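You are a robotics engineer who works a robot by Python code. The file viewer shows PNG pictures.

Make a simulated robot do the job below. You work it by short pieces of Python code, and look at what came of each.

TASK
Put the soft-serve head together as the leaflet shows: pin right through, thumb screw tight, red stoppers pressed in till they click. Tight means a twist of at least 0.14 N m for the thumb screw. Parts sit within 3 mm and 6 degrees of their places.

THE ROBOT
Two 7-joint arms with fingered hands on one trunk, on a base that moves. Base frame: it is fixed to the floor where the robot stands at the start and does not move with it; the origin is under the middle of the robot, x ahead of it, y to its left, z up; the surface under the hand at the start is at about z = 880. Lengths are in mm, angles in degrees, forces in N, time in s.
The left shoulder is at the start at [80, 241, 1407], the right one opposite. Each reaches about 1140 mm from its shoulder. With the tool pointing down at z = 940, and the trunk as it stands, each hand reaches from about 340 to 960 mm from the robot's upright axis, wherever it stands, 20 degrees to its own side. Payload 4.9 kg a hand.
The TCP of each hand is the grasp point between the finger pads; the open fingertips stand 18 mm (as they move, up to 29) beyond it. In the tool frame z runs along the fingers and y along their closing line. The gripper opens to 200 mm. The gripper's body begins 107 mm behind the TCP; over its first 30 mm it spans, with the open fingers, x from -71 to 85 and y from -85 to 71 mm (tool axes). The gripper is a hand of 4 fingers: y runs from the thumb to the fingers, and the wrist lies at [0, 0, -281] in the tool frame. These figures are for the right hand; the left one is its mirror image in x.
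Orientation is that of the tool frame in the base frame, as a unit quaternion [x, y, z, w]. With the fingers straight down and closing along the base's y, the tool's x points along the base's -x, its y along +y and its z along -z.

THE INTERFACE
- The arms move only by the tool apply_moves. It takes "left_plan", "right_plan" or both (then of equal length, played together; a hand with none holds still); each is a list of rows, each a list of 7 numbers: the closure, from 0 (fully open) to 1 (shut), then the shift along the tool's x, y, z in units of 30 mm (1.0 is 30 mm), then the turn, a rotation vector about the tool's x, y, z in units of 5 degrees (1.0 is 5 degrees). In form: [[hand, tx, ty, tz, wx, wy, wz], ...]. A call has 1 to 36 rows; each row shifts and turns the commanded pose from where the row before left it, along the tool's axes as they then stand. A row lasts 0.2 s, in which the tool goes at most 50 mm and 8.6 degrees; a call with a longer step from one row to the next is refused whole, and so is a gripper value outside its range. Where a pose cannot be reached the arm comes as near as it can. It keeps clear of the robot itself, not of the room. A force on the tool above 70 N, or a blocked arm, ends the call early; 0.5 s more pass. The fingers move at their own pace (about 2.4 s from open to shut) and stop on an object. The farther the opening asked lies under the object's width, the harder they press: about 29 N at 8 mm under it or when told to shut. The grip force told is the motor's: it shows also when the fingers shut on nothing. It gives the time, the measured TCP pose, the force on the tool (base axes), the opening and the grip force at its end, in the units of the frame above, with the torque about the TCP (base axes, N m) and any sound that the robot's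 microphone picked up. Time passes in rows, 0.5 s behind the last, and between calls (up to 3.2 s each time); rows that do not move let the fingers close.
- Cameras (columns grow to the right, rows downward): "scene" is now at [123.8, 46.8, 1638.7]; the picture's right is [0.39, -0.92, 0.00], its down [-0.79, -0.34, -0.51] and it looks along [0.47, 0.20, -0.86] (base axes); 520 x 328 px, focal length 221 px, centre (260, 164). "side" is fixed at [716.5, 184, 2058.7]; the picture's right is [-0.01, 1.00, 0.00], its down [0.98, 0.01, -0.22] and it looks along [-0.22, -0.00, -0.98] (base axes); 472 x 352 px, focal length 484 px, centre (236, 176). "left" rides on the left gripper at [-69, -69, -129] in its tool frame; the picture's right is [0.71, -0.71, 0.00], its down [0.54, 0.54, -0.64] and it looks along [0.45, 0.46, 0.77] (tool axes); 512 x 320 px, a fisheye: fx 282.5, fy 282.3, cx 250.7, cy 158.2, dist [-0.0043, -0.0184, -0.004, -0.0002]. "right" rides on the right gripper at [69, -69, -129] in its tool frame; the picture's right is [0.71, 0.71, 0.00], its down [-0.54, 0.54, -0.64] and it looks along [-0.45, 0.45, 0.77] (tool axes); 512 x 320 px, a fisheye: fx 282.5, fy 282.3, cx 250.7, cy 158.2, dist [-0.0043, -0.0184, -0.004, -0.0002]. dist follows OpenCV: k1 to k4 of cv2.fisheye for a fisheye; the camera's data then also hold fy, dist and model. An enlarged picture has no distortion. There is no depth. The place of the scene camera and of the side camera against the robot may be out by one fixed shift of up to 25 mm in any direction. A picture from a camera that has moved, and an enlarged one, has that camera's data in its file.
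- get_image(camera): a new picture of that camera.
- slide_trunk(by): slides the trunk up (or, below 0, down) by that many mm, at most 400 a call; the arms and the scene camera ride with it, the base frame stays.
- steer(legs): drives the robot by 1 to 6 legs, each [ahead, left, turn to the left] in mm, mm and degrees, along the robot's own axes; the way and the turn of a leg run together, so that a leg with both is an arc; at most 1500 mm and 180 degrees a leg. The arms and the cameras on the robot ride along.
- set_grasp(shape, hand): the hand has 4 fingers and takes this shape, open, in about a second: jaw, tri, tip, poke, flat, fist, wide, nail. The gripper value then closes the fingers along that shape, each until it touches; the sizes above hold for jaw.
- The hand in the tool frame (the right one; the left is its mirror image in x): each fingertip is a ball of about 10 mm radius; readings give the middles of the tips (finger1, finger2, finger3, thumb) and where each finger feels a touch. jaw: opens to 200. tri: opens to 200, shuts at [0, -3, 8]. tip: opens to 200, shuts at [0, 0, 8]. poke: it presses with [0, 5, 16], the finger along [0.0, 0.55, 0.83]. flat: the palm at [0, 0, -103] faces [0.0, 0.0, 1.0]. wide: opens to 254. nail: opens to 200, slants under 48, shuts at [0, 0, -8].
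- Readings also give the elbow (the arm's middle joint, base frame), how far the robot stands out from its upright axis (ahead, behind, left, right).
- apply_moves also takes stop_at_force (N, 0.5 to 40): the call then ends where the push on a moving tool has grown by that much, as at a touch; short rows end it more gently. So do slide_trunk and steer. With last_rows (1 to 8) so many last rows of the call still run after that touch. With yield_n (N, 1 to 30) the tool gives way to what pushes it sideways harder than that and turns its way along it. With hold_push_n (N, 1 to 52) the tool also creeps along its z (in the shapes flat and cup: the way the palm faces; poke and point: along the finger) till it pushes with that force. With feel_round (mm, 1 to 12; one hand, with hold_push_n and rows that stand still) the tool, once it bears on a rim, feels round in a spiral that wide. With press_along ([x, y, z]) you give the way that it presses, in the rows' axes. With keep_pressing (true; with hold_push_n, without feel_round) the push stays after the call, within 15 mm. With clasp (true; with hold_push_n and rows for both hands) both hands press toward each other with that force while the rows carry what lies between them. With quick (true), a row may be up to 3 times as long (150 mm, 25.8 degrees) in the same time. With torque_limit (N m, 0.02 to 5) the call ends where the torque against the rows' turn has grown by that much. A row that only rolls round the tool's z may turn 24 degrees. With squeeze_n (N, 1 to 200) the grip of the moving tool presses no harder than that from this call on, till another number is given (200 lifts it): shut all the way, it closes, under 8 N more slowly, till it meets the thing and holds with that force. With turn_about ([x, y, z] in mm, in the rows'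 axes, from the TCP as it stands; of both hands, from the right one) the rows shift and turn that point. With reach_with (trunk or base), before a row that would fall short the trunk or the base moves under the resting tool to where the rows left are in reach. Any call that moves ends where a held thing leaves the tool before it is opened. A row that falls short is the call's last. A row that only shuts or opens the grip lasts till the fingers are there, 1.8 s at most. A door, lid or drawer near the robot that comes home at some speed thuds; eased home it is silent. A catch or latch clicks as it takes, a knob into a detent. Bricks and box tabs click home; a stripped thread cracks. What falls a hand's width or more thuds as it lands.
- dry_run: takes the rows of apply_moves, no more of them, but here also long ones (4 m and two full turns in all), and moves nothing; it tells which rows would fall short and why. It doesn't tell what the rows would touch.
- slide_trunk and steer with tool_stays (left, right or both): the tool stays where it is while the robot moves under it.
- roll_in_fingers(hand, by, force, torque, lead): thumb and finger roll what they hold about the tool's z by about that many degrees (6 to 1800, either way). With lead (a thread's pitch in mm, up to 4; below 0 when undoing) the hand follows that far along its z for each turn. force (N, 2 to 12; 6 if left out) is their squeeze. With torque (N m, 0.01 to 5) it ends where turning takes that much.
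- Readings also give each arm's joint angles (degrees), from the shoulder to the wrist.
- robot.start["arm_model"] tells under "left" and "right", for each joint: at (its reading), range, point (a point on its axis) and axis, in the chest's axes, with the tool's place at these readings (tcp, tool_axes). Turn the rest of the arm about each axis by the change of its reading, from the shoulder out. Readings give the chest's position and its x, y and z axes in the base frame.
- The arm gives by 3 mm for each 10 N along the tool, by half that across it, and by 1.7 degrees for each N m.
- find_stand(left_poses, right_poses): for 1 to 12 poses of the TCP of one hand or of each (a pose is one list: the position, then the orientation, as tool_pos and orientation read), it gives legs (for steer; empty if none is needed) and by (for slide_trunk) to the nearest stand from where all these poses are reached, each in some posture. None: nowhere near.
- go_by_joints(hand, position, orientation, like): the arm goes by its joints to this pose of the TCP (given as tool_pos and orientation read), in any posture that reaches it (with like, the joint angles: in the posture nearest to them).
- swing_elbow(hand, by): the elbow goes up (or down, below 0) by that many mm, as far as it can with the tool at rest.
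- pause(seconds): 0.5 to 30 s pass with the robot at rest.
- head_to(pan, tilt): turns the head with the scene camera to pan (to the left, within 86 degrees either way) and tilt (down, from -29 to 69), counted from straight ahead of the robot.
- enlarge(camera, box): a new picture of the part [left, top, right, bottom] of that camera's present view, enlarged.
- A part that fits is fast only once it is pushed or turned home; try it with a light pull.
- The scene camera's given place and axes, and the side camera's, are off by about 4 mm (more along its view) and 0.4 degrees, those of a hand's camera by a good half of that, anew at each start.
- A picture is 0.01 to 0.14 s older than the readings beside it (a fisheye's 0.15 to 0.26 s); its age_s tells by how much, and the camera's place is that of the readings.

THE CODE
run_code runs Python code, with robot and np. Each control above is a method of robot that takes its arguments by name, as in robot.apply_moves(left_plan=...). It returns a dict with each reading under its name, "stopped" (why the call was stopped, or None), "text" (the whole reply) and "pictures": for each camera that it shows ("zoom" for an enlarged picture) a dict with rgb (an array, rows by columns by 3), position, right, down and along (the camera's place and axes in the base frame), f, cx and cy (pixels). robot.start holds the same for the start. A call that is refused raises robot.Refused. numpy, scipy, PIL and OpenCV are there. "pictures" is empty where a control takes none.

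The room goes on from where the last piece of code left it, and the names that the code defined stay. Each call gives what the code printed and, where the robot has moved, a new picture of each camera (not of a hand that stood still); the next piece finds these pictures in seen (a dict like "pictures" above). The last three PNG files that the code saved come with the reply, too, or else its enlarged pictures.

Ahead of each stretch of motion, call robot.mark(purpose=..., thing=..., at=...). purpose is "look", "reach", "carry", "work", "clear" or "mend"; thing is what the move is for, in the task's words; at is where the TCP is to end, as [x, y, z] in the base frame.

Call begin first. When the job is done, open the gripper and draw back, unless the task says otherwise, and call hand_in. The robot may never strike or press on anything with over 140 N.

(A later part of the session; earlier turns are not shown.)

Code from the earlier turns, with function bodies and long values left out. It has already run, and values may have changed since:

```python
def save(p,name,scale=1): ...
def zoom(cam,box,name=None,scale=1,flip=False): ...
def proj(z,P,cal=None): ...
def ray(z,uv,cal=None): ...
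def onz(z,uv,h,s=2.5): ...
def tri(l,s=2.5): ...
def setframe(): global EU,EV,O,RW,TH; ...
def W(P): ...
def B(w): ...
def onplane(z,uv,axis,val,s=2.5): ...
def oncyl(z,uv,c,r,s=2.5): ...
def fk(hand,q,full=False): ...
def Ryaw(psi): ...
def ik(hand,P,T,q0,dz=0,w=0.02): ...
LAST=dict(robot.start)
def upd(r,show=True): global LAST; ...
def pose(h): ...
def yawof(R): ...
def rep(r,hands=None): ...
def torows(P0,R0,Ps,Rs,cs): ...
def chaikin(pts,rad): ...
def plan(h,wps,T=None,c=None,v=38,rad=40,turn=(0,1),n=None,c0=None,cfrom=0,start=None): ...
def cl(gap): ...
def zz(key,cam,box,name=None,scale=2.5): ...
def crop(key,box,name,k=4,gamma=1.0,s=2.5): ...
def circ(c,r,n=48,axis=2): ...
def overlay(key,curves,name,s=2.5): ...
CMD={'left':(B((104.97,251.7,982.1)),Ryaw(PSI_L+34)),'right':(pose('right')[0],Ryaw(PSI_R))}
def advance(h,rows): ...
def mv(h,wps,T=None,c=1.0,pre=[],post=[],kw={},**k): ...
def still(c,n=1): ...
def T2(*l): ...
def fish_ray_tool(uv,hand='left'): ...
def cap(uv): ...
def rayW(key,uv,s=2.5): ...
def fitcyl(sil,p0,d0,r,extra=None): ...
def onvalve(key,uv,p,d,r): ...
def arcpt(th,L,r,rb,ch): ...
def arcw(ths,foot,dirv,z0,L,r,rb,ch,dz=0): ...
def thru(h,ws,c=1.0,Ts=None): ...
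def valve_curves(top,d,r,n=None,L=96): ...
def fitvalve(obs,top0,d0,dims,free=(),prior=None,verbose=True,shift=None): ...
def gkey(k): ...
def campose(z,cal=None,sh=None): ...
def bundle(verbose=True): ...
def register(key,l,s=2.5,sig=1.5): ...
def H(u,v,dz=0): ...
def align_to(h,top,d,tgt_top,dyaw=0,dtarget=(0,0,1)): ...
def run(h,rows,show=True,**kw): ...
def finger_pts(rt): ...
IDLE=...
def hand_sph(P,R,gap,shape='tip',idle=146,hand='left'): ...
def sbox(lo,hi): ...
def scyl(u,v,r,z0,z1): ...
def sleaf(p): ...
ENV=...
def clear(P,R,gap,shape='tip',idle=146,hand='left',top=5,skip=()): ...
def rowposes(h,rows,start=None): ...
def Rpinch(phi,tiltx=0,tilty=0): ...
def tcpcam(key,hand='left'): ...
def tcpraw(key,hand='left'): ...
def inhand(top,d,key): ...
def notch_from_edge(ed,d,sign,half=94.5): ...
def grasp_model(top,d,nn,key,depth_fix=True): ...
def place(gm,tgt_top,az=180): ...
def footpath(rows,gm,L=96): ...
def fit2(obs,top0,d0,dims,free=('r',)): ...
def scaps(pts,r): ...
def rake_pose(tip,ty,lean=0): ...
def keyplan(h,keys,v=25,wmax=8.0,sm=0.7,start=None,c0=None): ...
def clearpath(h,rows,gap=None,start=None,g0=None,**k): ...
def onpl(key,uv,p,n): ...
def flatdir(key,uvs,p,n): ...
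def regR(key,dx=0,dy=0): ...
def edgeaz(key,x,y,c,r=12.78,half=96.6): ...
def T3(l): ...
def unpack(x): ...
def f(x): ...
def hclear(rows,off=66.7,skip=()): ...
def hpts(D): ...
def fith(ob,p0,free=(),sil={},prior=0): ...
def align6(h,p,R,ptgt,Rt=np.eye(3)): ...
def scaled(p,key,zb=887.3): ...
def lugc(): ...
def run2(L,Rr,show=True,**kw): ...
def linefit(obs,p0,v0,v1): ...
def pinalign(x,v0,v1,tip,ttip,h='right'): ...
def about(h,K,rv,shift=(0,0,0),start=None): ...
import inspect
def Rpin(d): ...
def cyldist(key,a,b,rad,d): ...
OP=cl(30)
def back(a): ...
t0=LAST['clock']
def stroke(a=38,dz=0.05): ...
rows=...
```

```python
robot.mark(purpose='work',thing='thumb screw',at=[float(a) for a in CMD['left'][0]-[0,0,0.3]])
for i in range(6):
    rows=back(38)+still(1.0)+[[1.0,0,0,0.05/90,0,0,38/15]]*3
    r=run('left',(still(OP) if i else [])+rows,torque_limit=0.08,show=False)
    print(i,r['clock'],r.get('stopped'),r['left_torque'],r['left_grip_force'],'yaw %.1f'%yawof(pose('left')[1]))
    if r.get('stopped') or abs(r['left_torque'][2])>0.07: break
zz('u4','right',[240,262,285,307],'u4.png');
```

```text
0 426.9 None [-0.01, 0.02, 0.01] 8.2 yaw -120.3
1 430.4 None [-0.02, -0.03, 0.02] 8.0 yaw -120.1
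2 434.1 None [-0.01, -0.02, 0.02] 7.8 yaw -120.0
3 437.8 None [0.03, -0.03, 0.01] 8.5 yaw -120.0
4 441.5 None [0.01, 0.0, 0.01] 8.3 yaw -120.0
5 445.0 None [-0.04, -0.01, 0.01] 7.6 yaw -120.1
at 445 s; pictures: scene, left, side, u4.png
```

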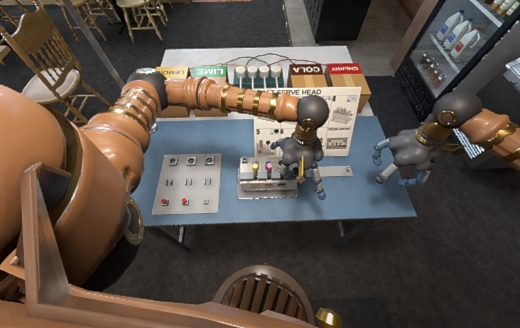

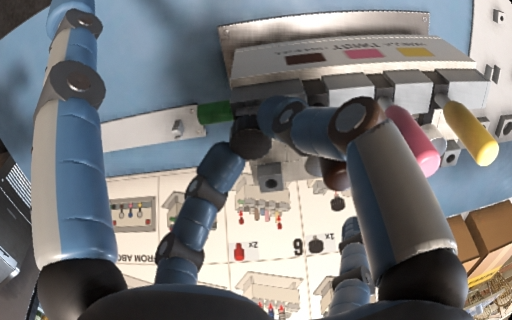

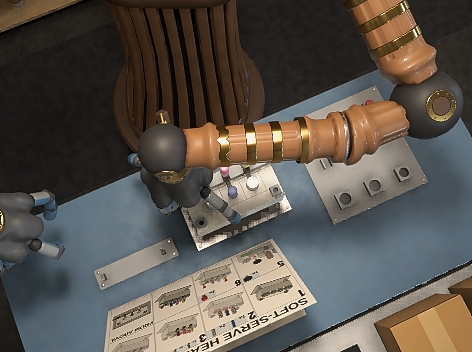

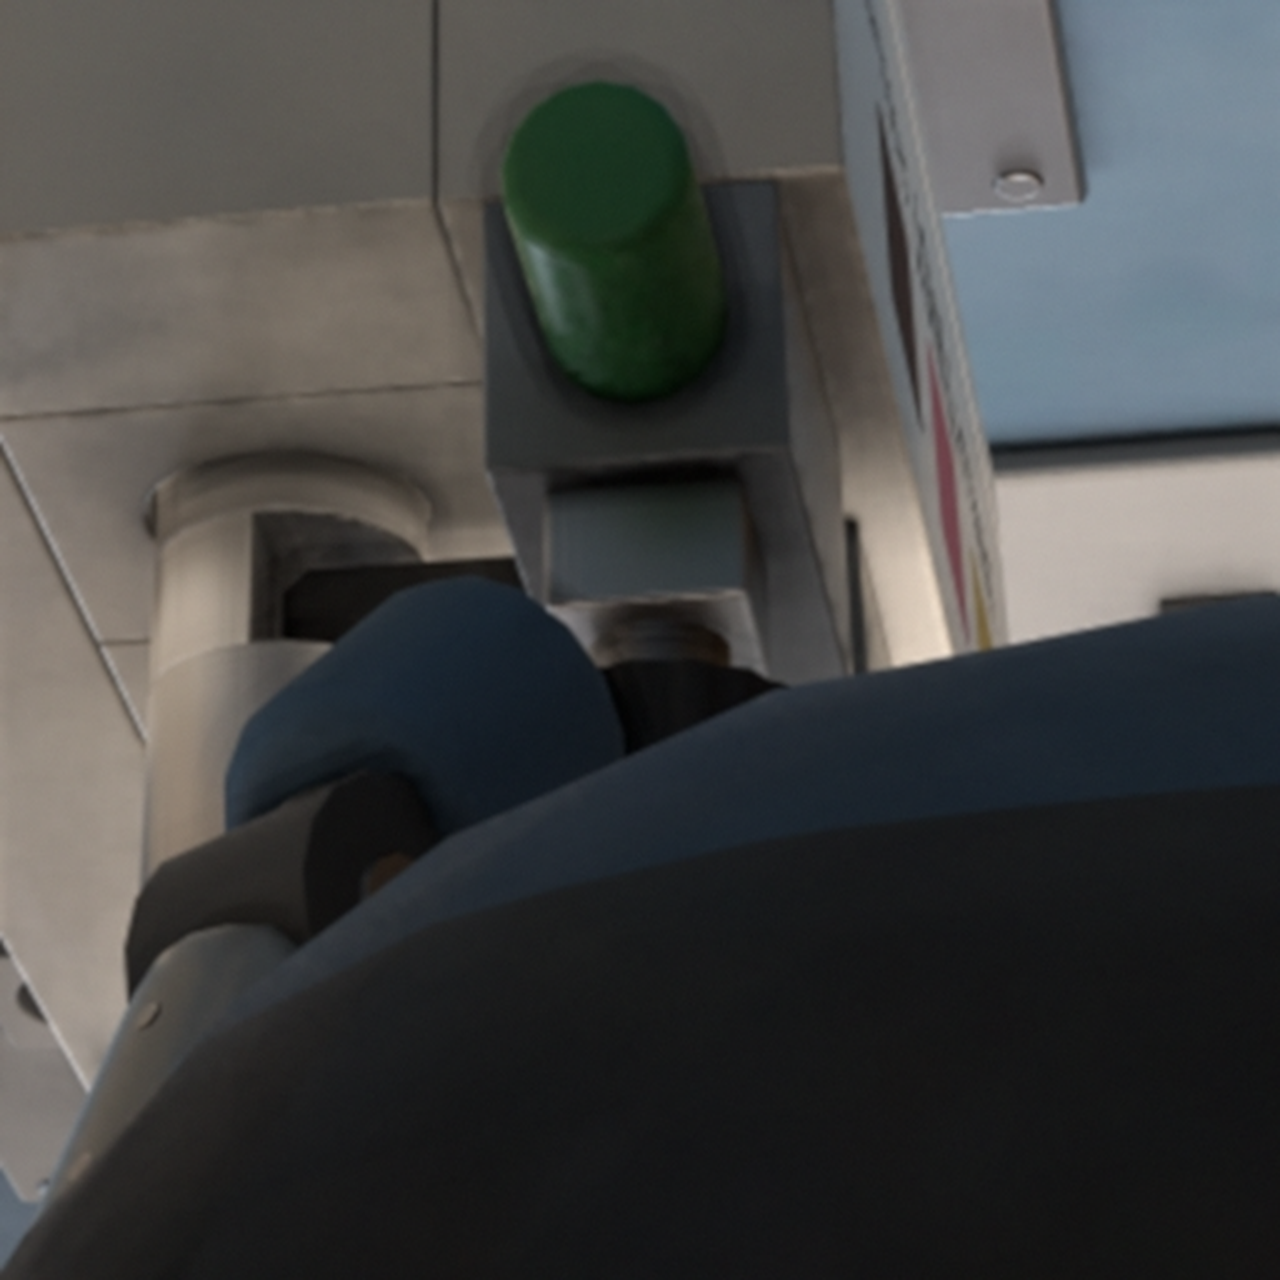

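```python
robot.mark(purpose='work',thing='thumb screw',at=[float(a) for a in CMD['left'][0]-[0,0,0.3]])
for i in range(7):
    rows=still(OP)+back(38)+still(1.0)+[[1.0,0,0,0.05/90,0,0,38/15]]*3
    r=run('left',rows,torque_limit=0.08,show=False)
    print(i,r['clock'],r.get('stopped'),r['left_torque'],r['left_grip_force'],'yaw %.1f'%yawof(pose('left')[1]))
    if r.get('stopped') or abs(r['left_torque'][2])>0.06: break
rep(r,['left'])
zz('u4','right',[240,262,285,307],'u4.png');
zz('u3','left',[190,70,310,190],'u3.png');
```

```text
0 449.3 None [0.0, -0.02, 0.02] 8.5 yaw -120.1
1 452.9 None [-0.01, 0.02, -0.01] 7.9 yaw -119.8
2 456.6 None [-0.01, 0.0, 0.02] 7.8 yaw -120.3
3 460.3 None [-0.02, -0.02, 0.09] 6.9 yaw -119.7
t 460.3 stopped: None
left W [ -41.64  -90.85 1060.5 ] yaw -119.74 zax [ 0.99 -0.71] F [ 0.91  2.   -0.3 ] T [-0.03 -0.01  0.09] gap 20.8 grip 6.9
left_touch: [-, [1.8, 12.6, 7.2], -, [0.4, -12.2, 8.3]]
left joints allow a turn about the tool's z of: [230.0, -130.0]
at 460 s; pictures: scene, side, u4.png, u3.png
```

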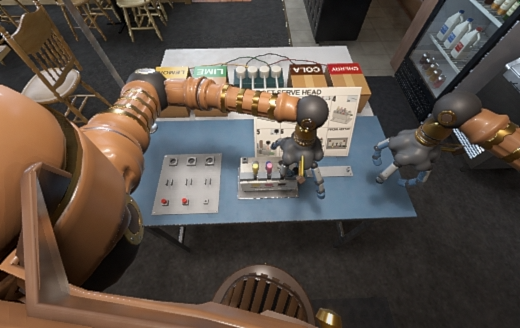

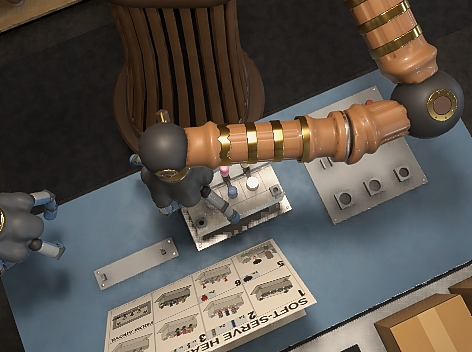

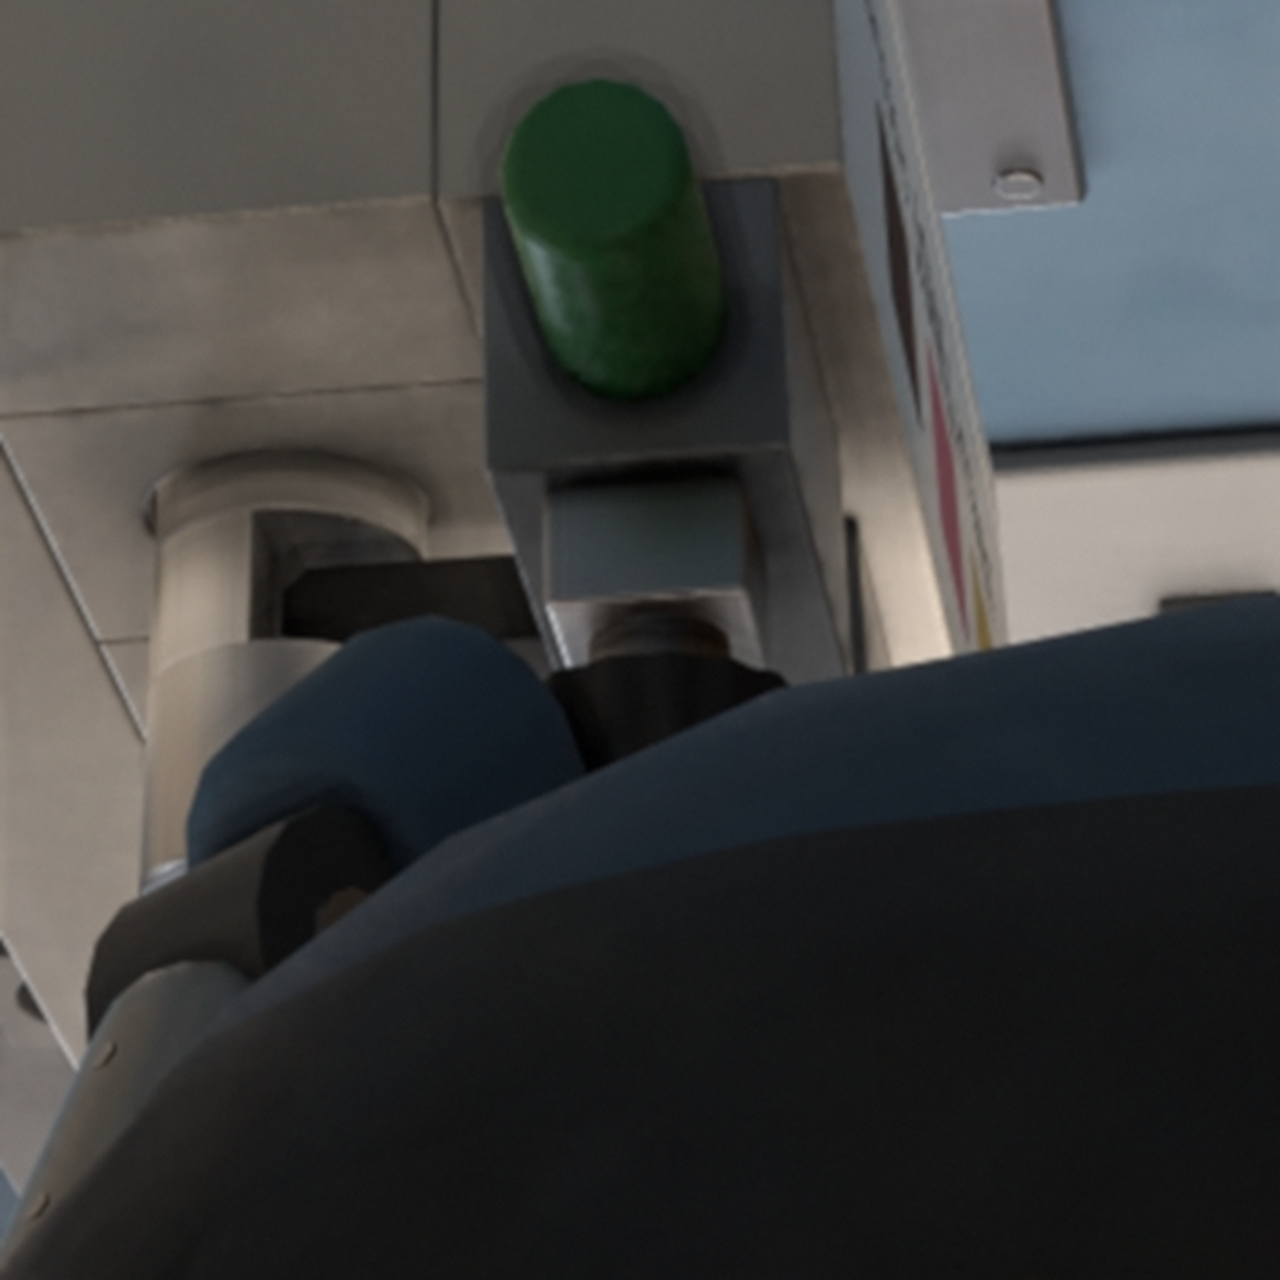

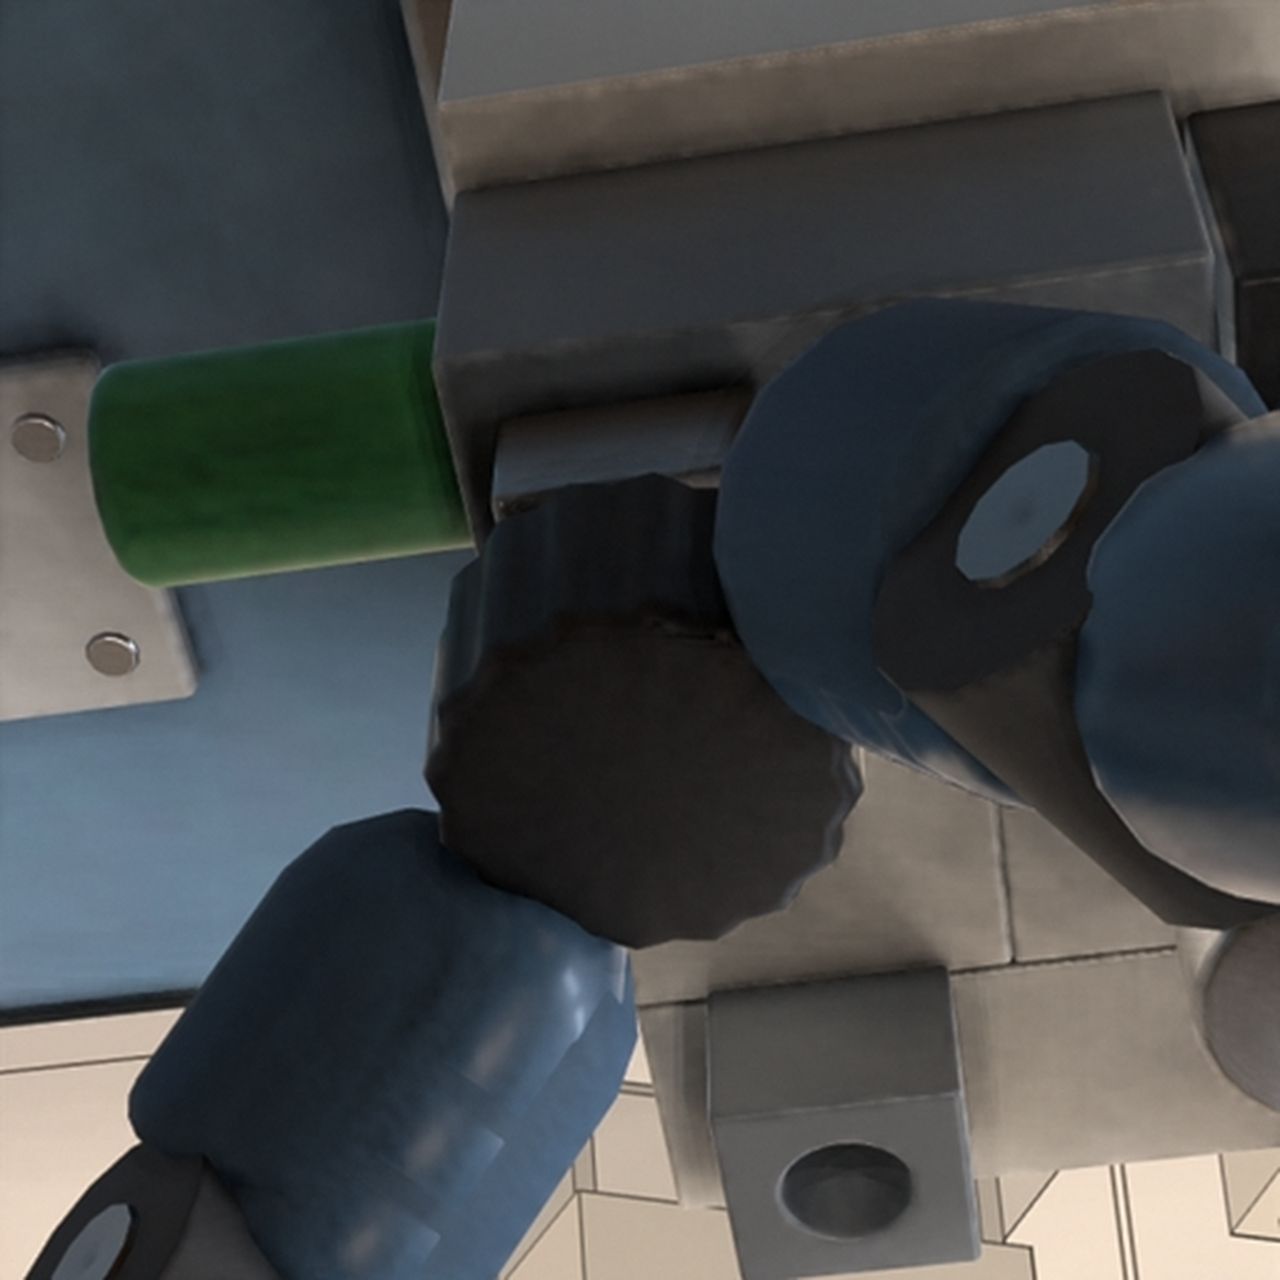

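```python
robot.mark(purpose='work',thing='thumb screw',at=[float(a) for a in pose('left')[0]-[0,0,4]])
print(clear(B([-41,-93.1,1056.5]),Rpinch(-32.5),21,idle=116,top=3))
rows=still(OP)+[[OP,0,0,2/30,0,0,-11/5]]*2+still(1.0,2)
r=run('left',rows,squeeze_n=14)
print(LAST['left_fingertips'])
zz('u3','left',[190,70,310,190],'u3.png');
r=run('left',[[1.0,0,0,0,0,0,2/5]]*11,torque_limit=0.18)
print(LAST['left_fingertips'])
zz('u8','left',[190,70,310,190],'u8.png');
```

```text
[(4.4, 'boss', 1), (6.6, 'blue', 2), (12.6, 'lugs', 0)]
Traceback (most recent call last):
  File "code201", line 4, in <module>
    r=run('left',rows,squeeze_n=14)
  File "code45", line 5, in run
    r=robot.apply_moves(**{h+'_plan':rows},**kw);upd(r,False)
Refused: row 2 steps farther than a row can; nothing moved
at 460 s; pictures: scene, side
```

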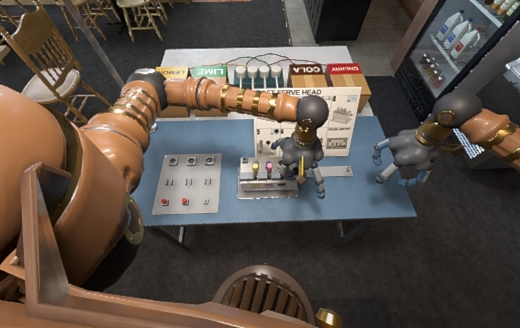

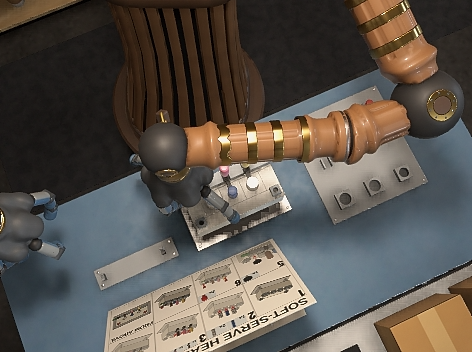

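```python
rows=still(OP)+[[OP,0,0,4/90,0,0,-22/15]]*3+still(1.0,2)
r=run('left',rows,squeeze_n=14)
print(LAST['left_fingertips'])
zz('u3','left',[190,70,310,190],'u3.png');
```

```text
t 463.8 stopped: None
left W [ -43.46  -91.01 1055.7 ] yaw -97.95 zax [ 0.7  -0.75] F [-0.24  1.65  0.2 ] T [-0.02 -0.   -0.01] gap 21.3 grip 14.3
left_mean force: [-0.04, -0.11, 0.01]
left_touch: [-, [0.2, 12.7, 8.4], -, [0.0, -12.1, 7.9]]
right_mean force: [0.39, -0.08, 0.34]
left joints allow a turn about the tool's z of: [250.0, -110.0]
cmd [ -41.39  -91.53 1052.7 ]
[[-127.7, 0.6, 2.2], [0.6, 20.0, 8.4], [126.8, 0.2, -0.6], [0.6, -19.2, 7.5]]
at 464 s; pictures: scene, left, side, u3.png
```

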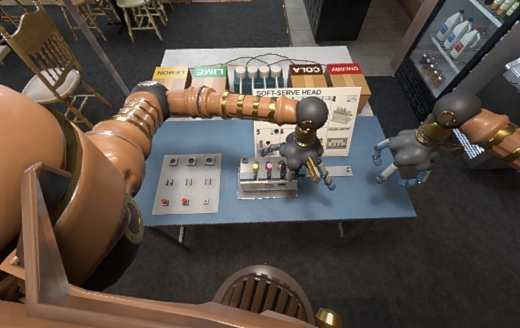

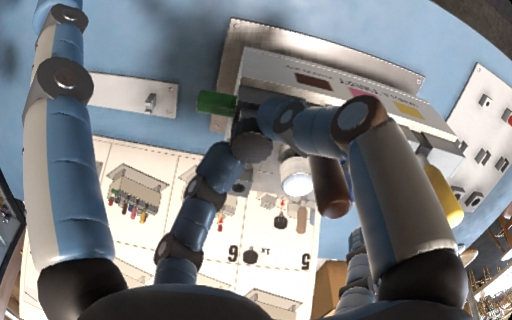

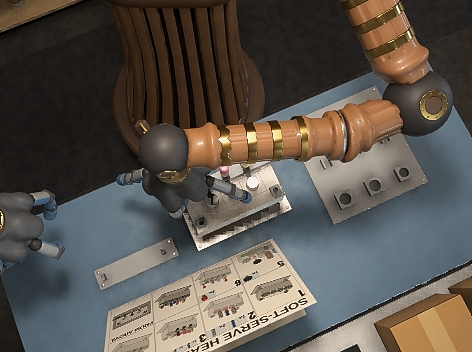

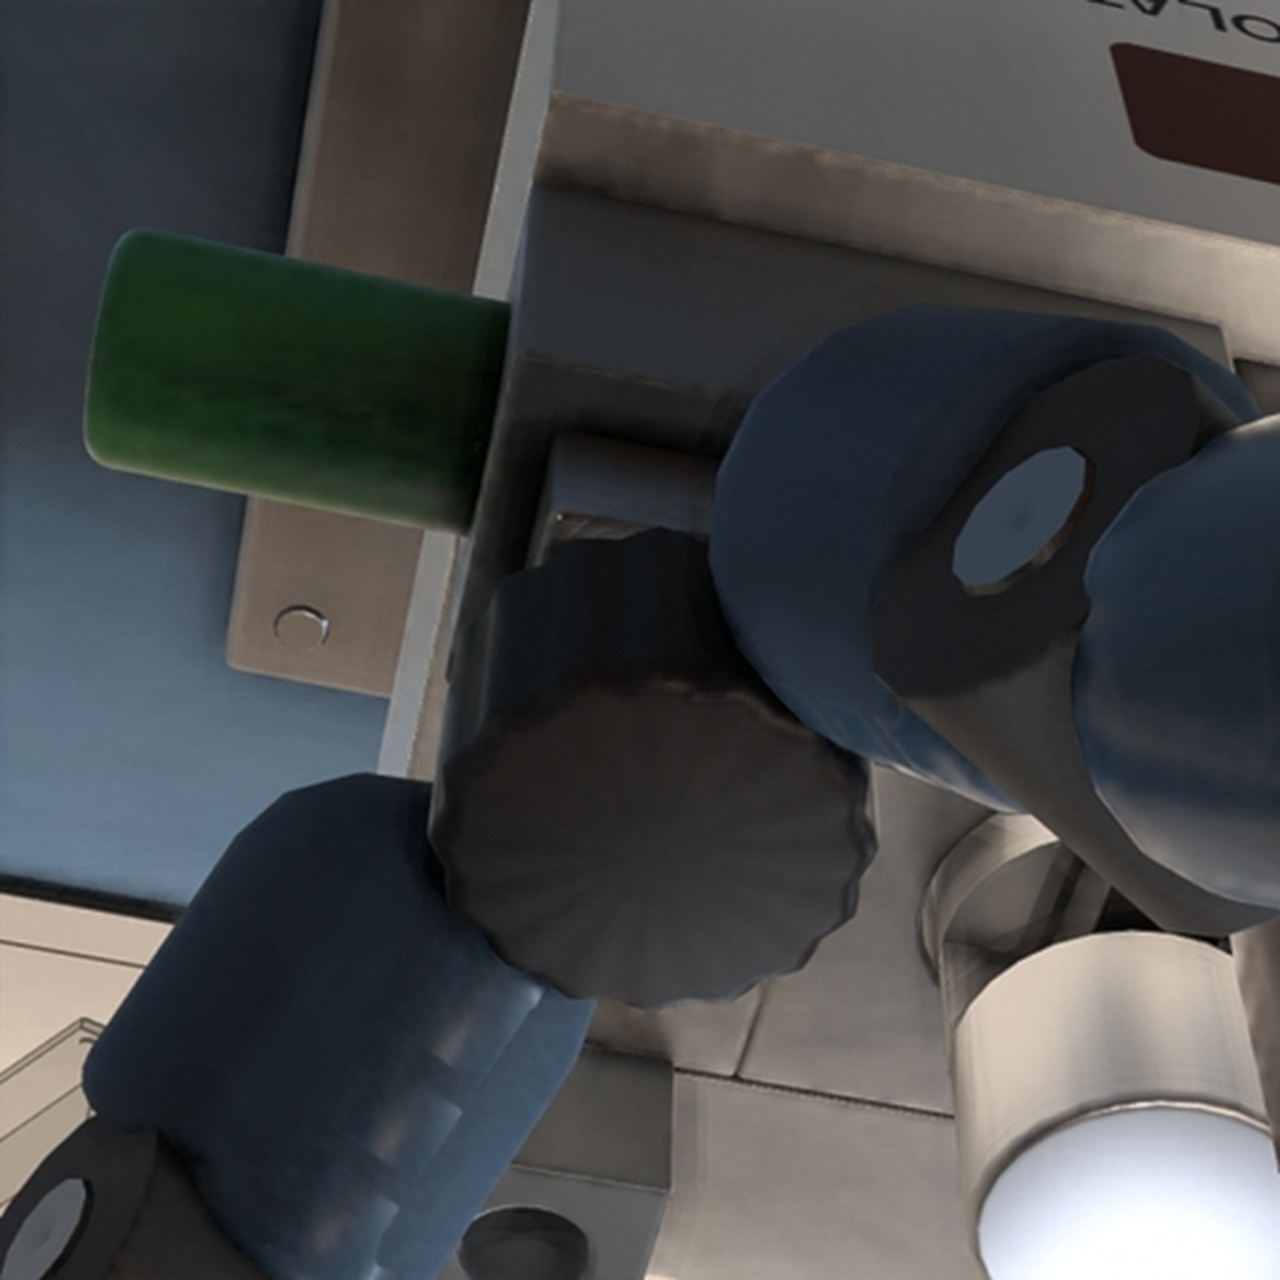

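```python
r=run('left',[[1.0,0,0,0,0,0,2/5]]*11,torque_limit=0.18)
print(r['left_torque'],LAST['left_fingertips'])
zz('u8','left',[190,70,310,190],'u8.png');
```

```text
t 467.7 stopped: stopped in row 10 (left hand): the torque grew by the amount asked; the commanded pose is now the measured one
left W [ -43.42  -90.92 1056.  ] yaw -114.24 zax [ 1.06 -0.89] F [-1.04 -3.48 -0.4 ] T [-0.03  0.    0.12] gap 20.4 grip 14.3
left_touch: [-, [0.3, 13.1, 7.3], -, [0.7, -11.7, 8.6]]
left joints allow a turn about the tool's z of: [240.0, -130.0]
stopped in row 10 (left hand): the torque grew by the amount asked; the commanded pose is now the measured one
cmd [ -43.42  -90.92 1056.  ]
[-0.03, -0.01, 0.12] [[-122.8, 0.4, 4.0], [0.4, 19.3, 7.8], [114.9, 0.0, 6.2], [0.4, -19.1, 8.8]]
at 468 s; pictures: scene, left, side, u8.png
```

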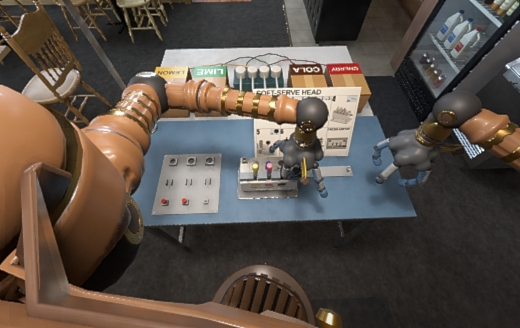

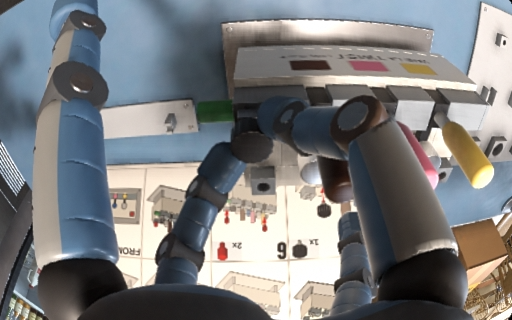

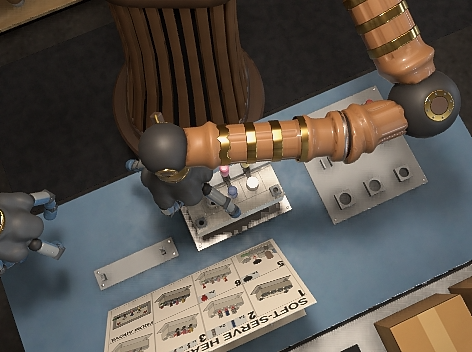

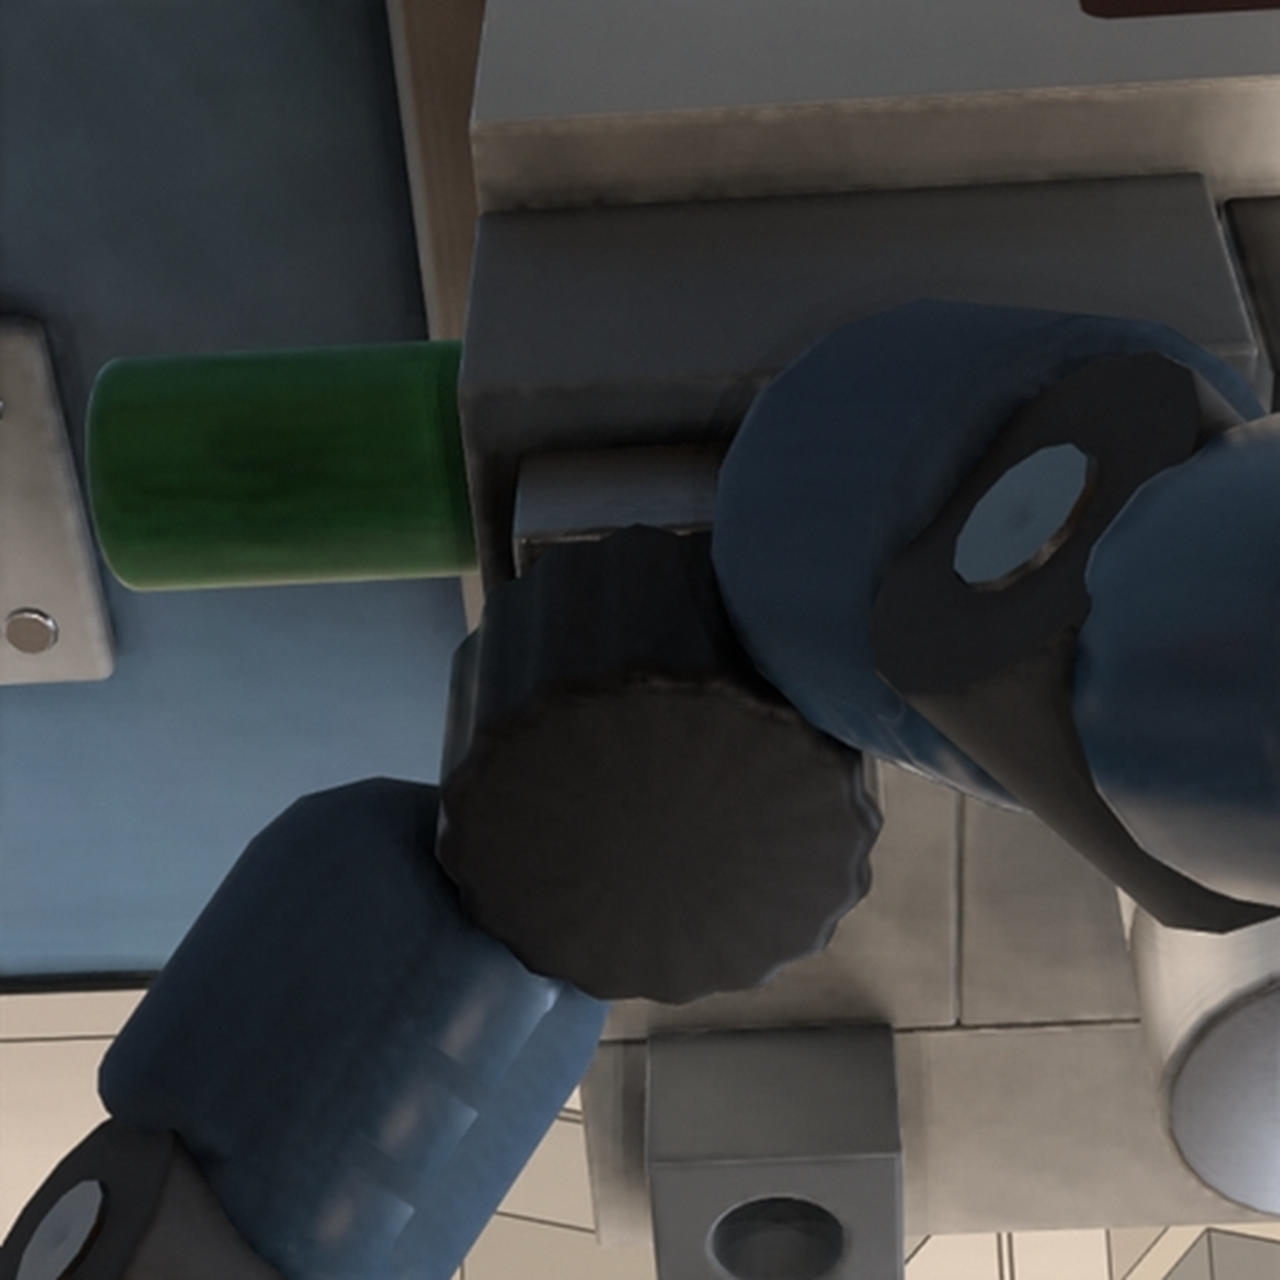

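```python
r=run('left',[[1.0,0,0,0,0,0,1/5]]*3+still(1.0,2),torque_limit=0.11)
print(r['left_torque'])
T=[r['left_torque'][2]]
for i in range(3):
    q=robot.pause(seconds=0.5);upd(q,False);T.append(q['left_torque'][2])
print(T,LAST['left_fingertips'])
zz('u9','left',[190,70,310,190],'u9.png');
```

```text
t 469.2 stopped: None
left W [ -43.51  -90.88 1056.2 ] yaw -117.23 zax [ 0.91 -0.81] F [-1.98 -2.17  0.7 ] T [0.02 0.01 0.2 ] gap 19.7 grip 14.2
left_mean force: [-0.62, -2.7, 0.45]
left_touch: [-, [-0.7, 13.0, 8.2], -, [0.7, -12.3, 8.1]]
right_mean force: [0.04, -0.32, -0.22]
left joints allow a turn about the tool's z of: [240.0, -130.0]
cmd [ -43.42  -90.92 1056.  ]
[0.01, 0.02, 0.2]
[0.2, 0.23, 0.21, 0.2] [[-122.8, 0.4, 4.0], [0.5, 20.3, 7.7], [114.9, 0.0, 6.2], [0.4, -19.1, 8.8]]
at 471 s; pictures: scene, side, u9.png
```

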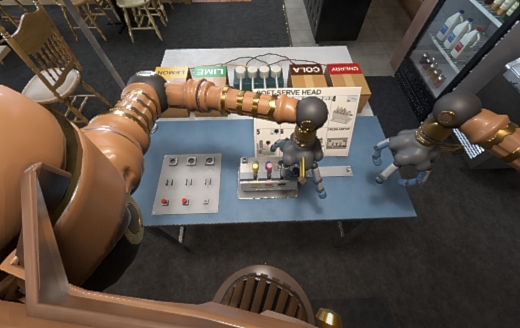

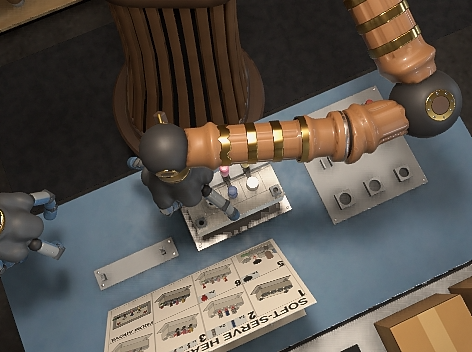

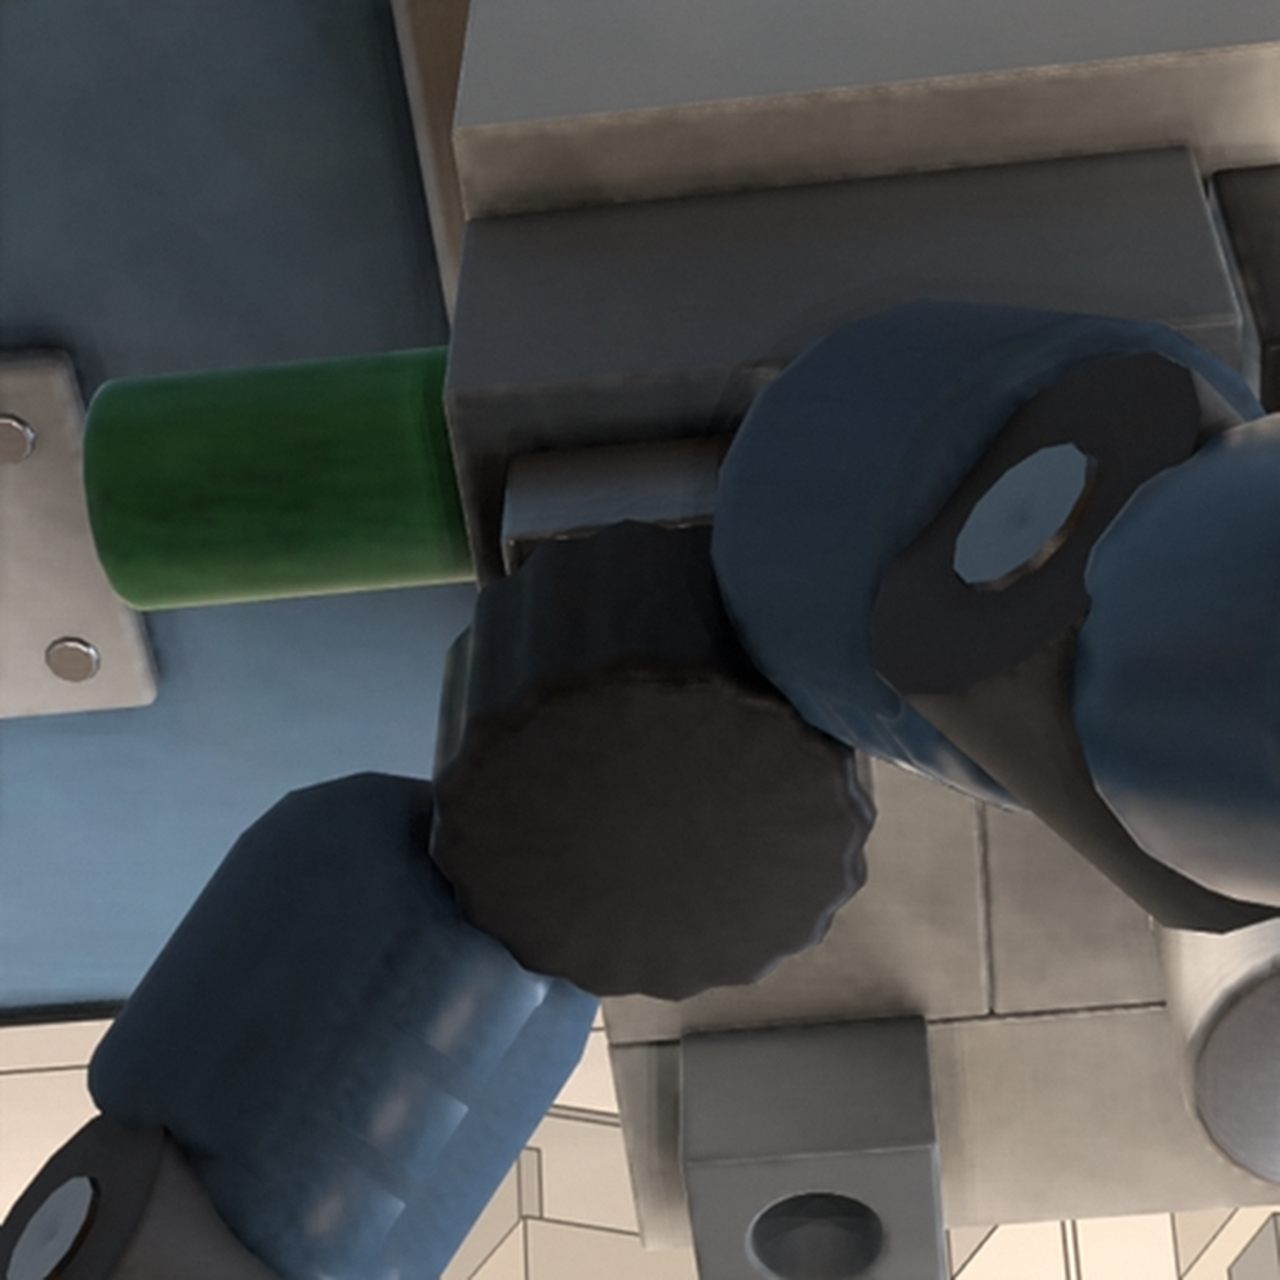

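```python
zz('v1','left',[200,235,250,275],'v1.png');
zz('v2','scene',[152,180,222,224],'v2.png');
zz('v3','side',[305,85,425,175],'v3.png');
ENV['screwIn']=scyl((-41,-93.1),12.5,1035,1055) if False else ENV.get('screwIn')
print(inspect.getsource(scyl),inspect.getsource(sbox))
```

```text
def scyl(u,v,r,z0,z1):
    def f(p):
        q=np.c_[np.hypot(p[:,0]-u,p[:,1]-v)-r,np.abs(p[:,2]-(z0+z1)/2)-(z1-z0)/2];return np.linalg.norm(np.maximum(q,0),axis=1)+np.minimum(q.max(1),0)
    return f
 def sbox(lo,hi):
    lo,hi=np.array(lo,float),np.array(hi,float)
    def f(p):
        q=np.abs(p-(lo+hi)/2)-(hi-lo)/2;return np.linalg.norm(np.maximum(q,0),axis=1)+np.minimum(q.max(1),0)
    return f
at 471 s; pictures: v1.png, v2.png, v3.png
```

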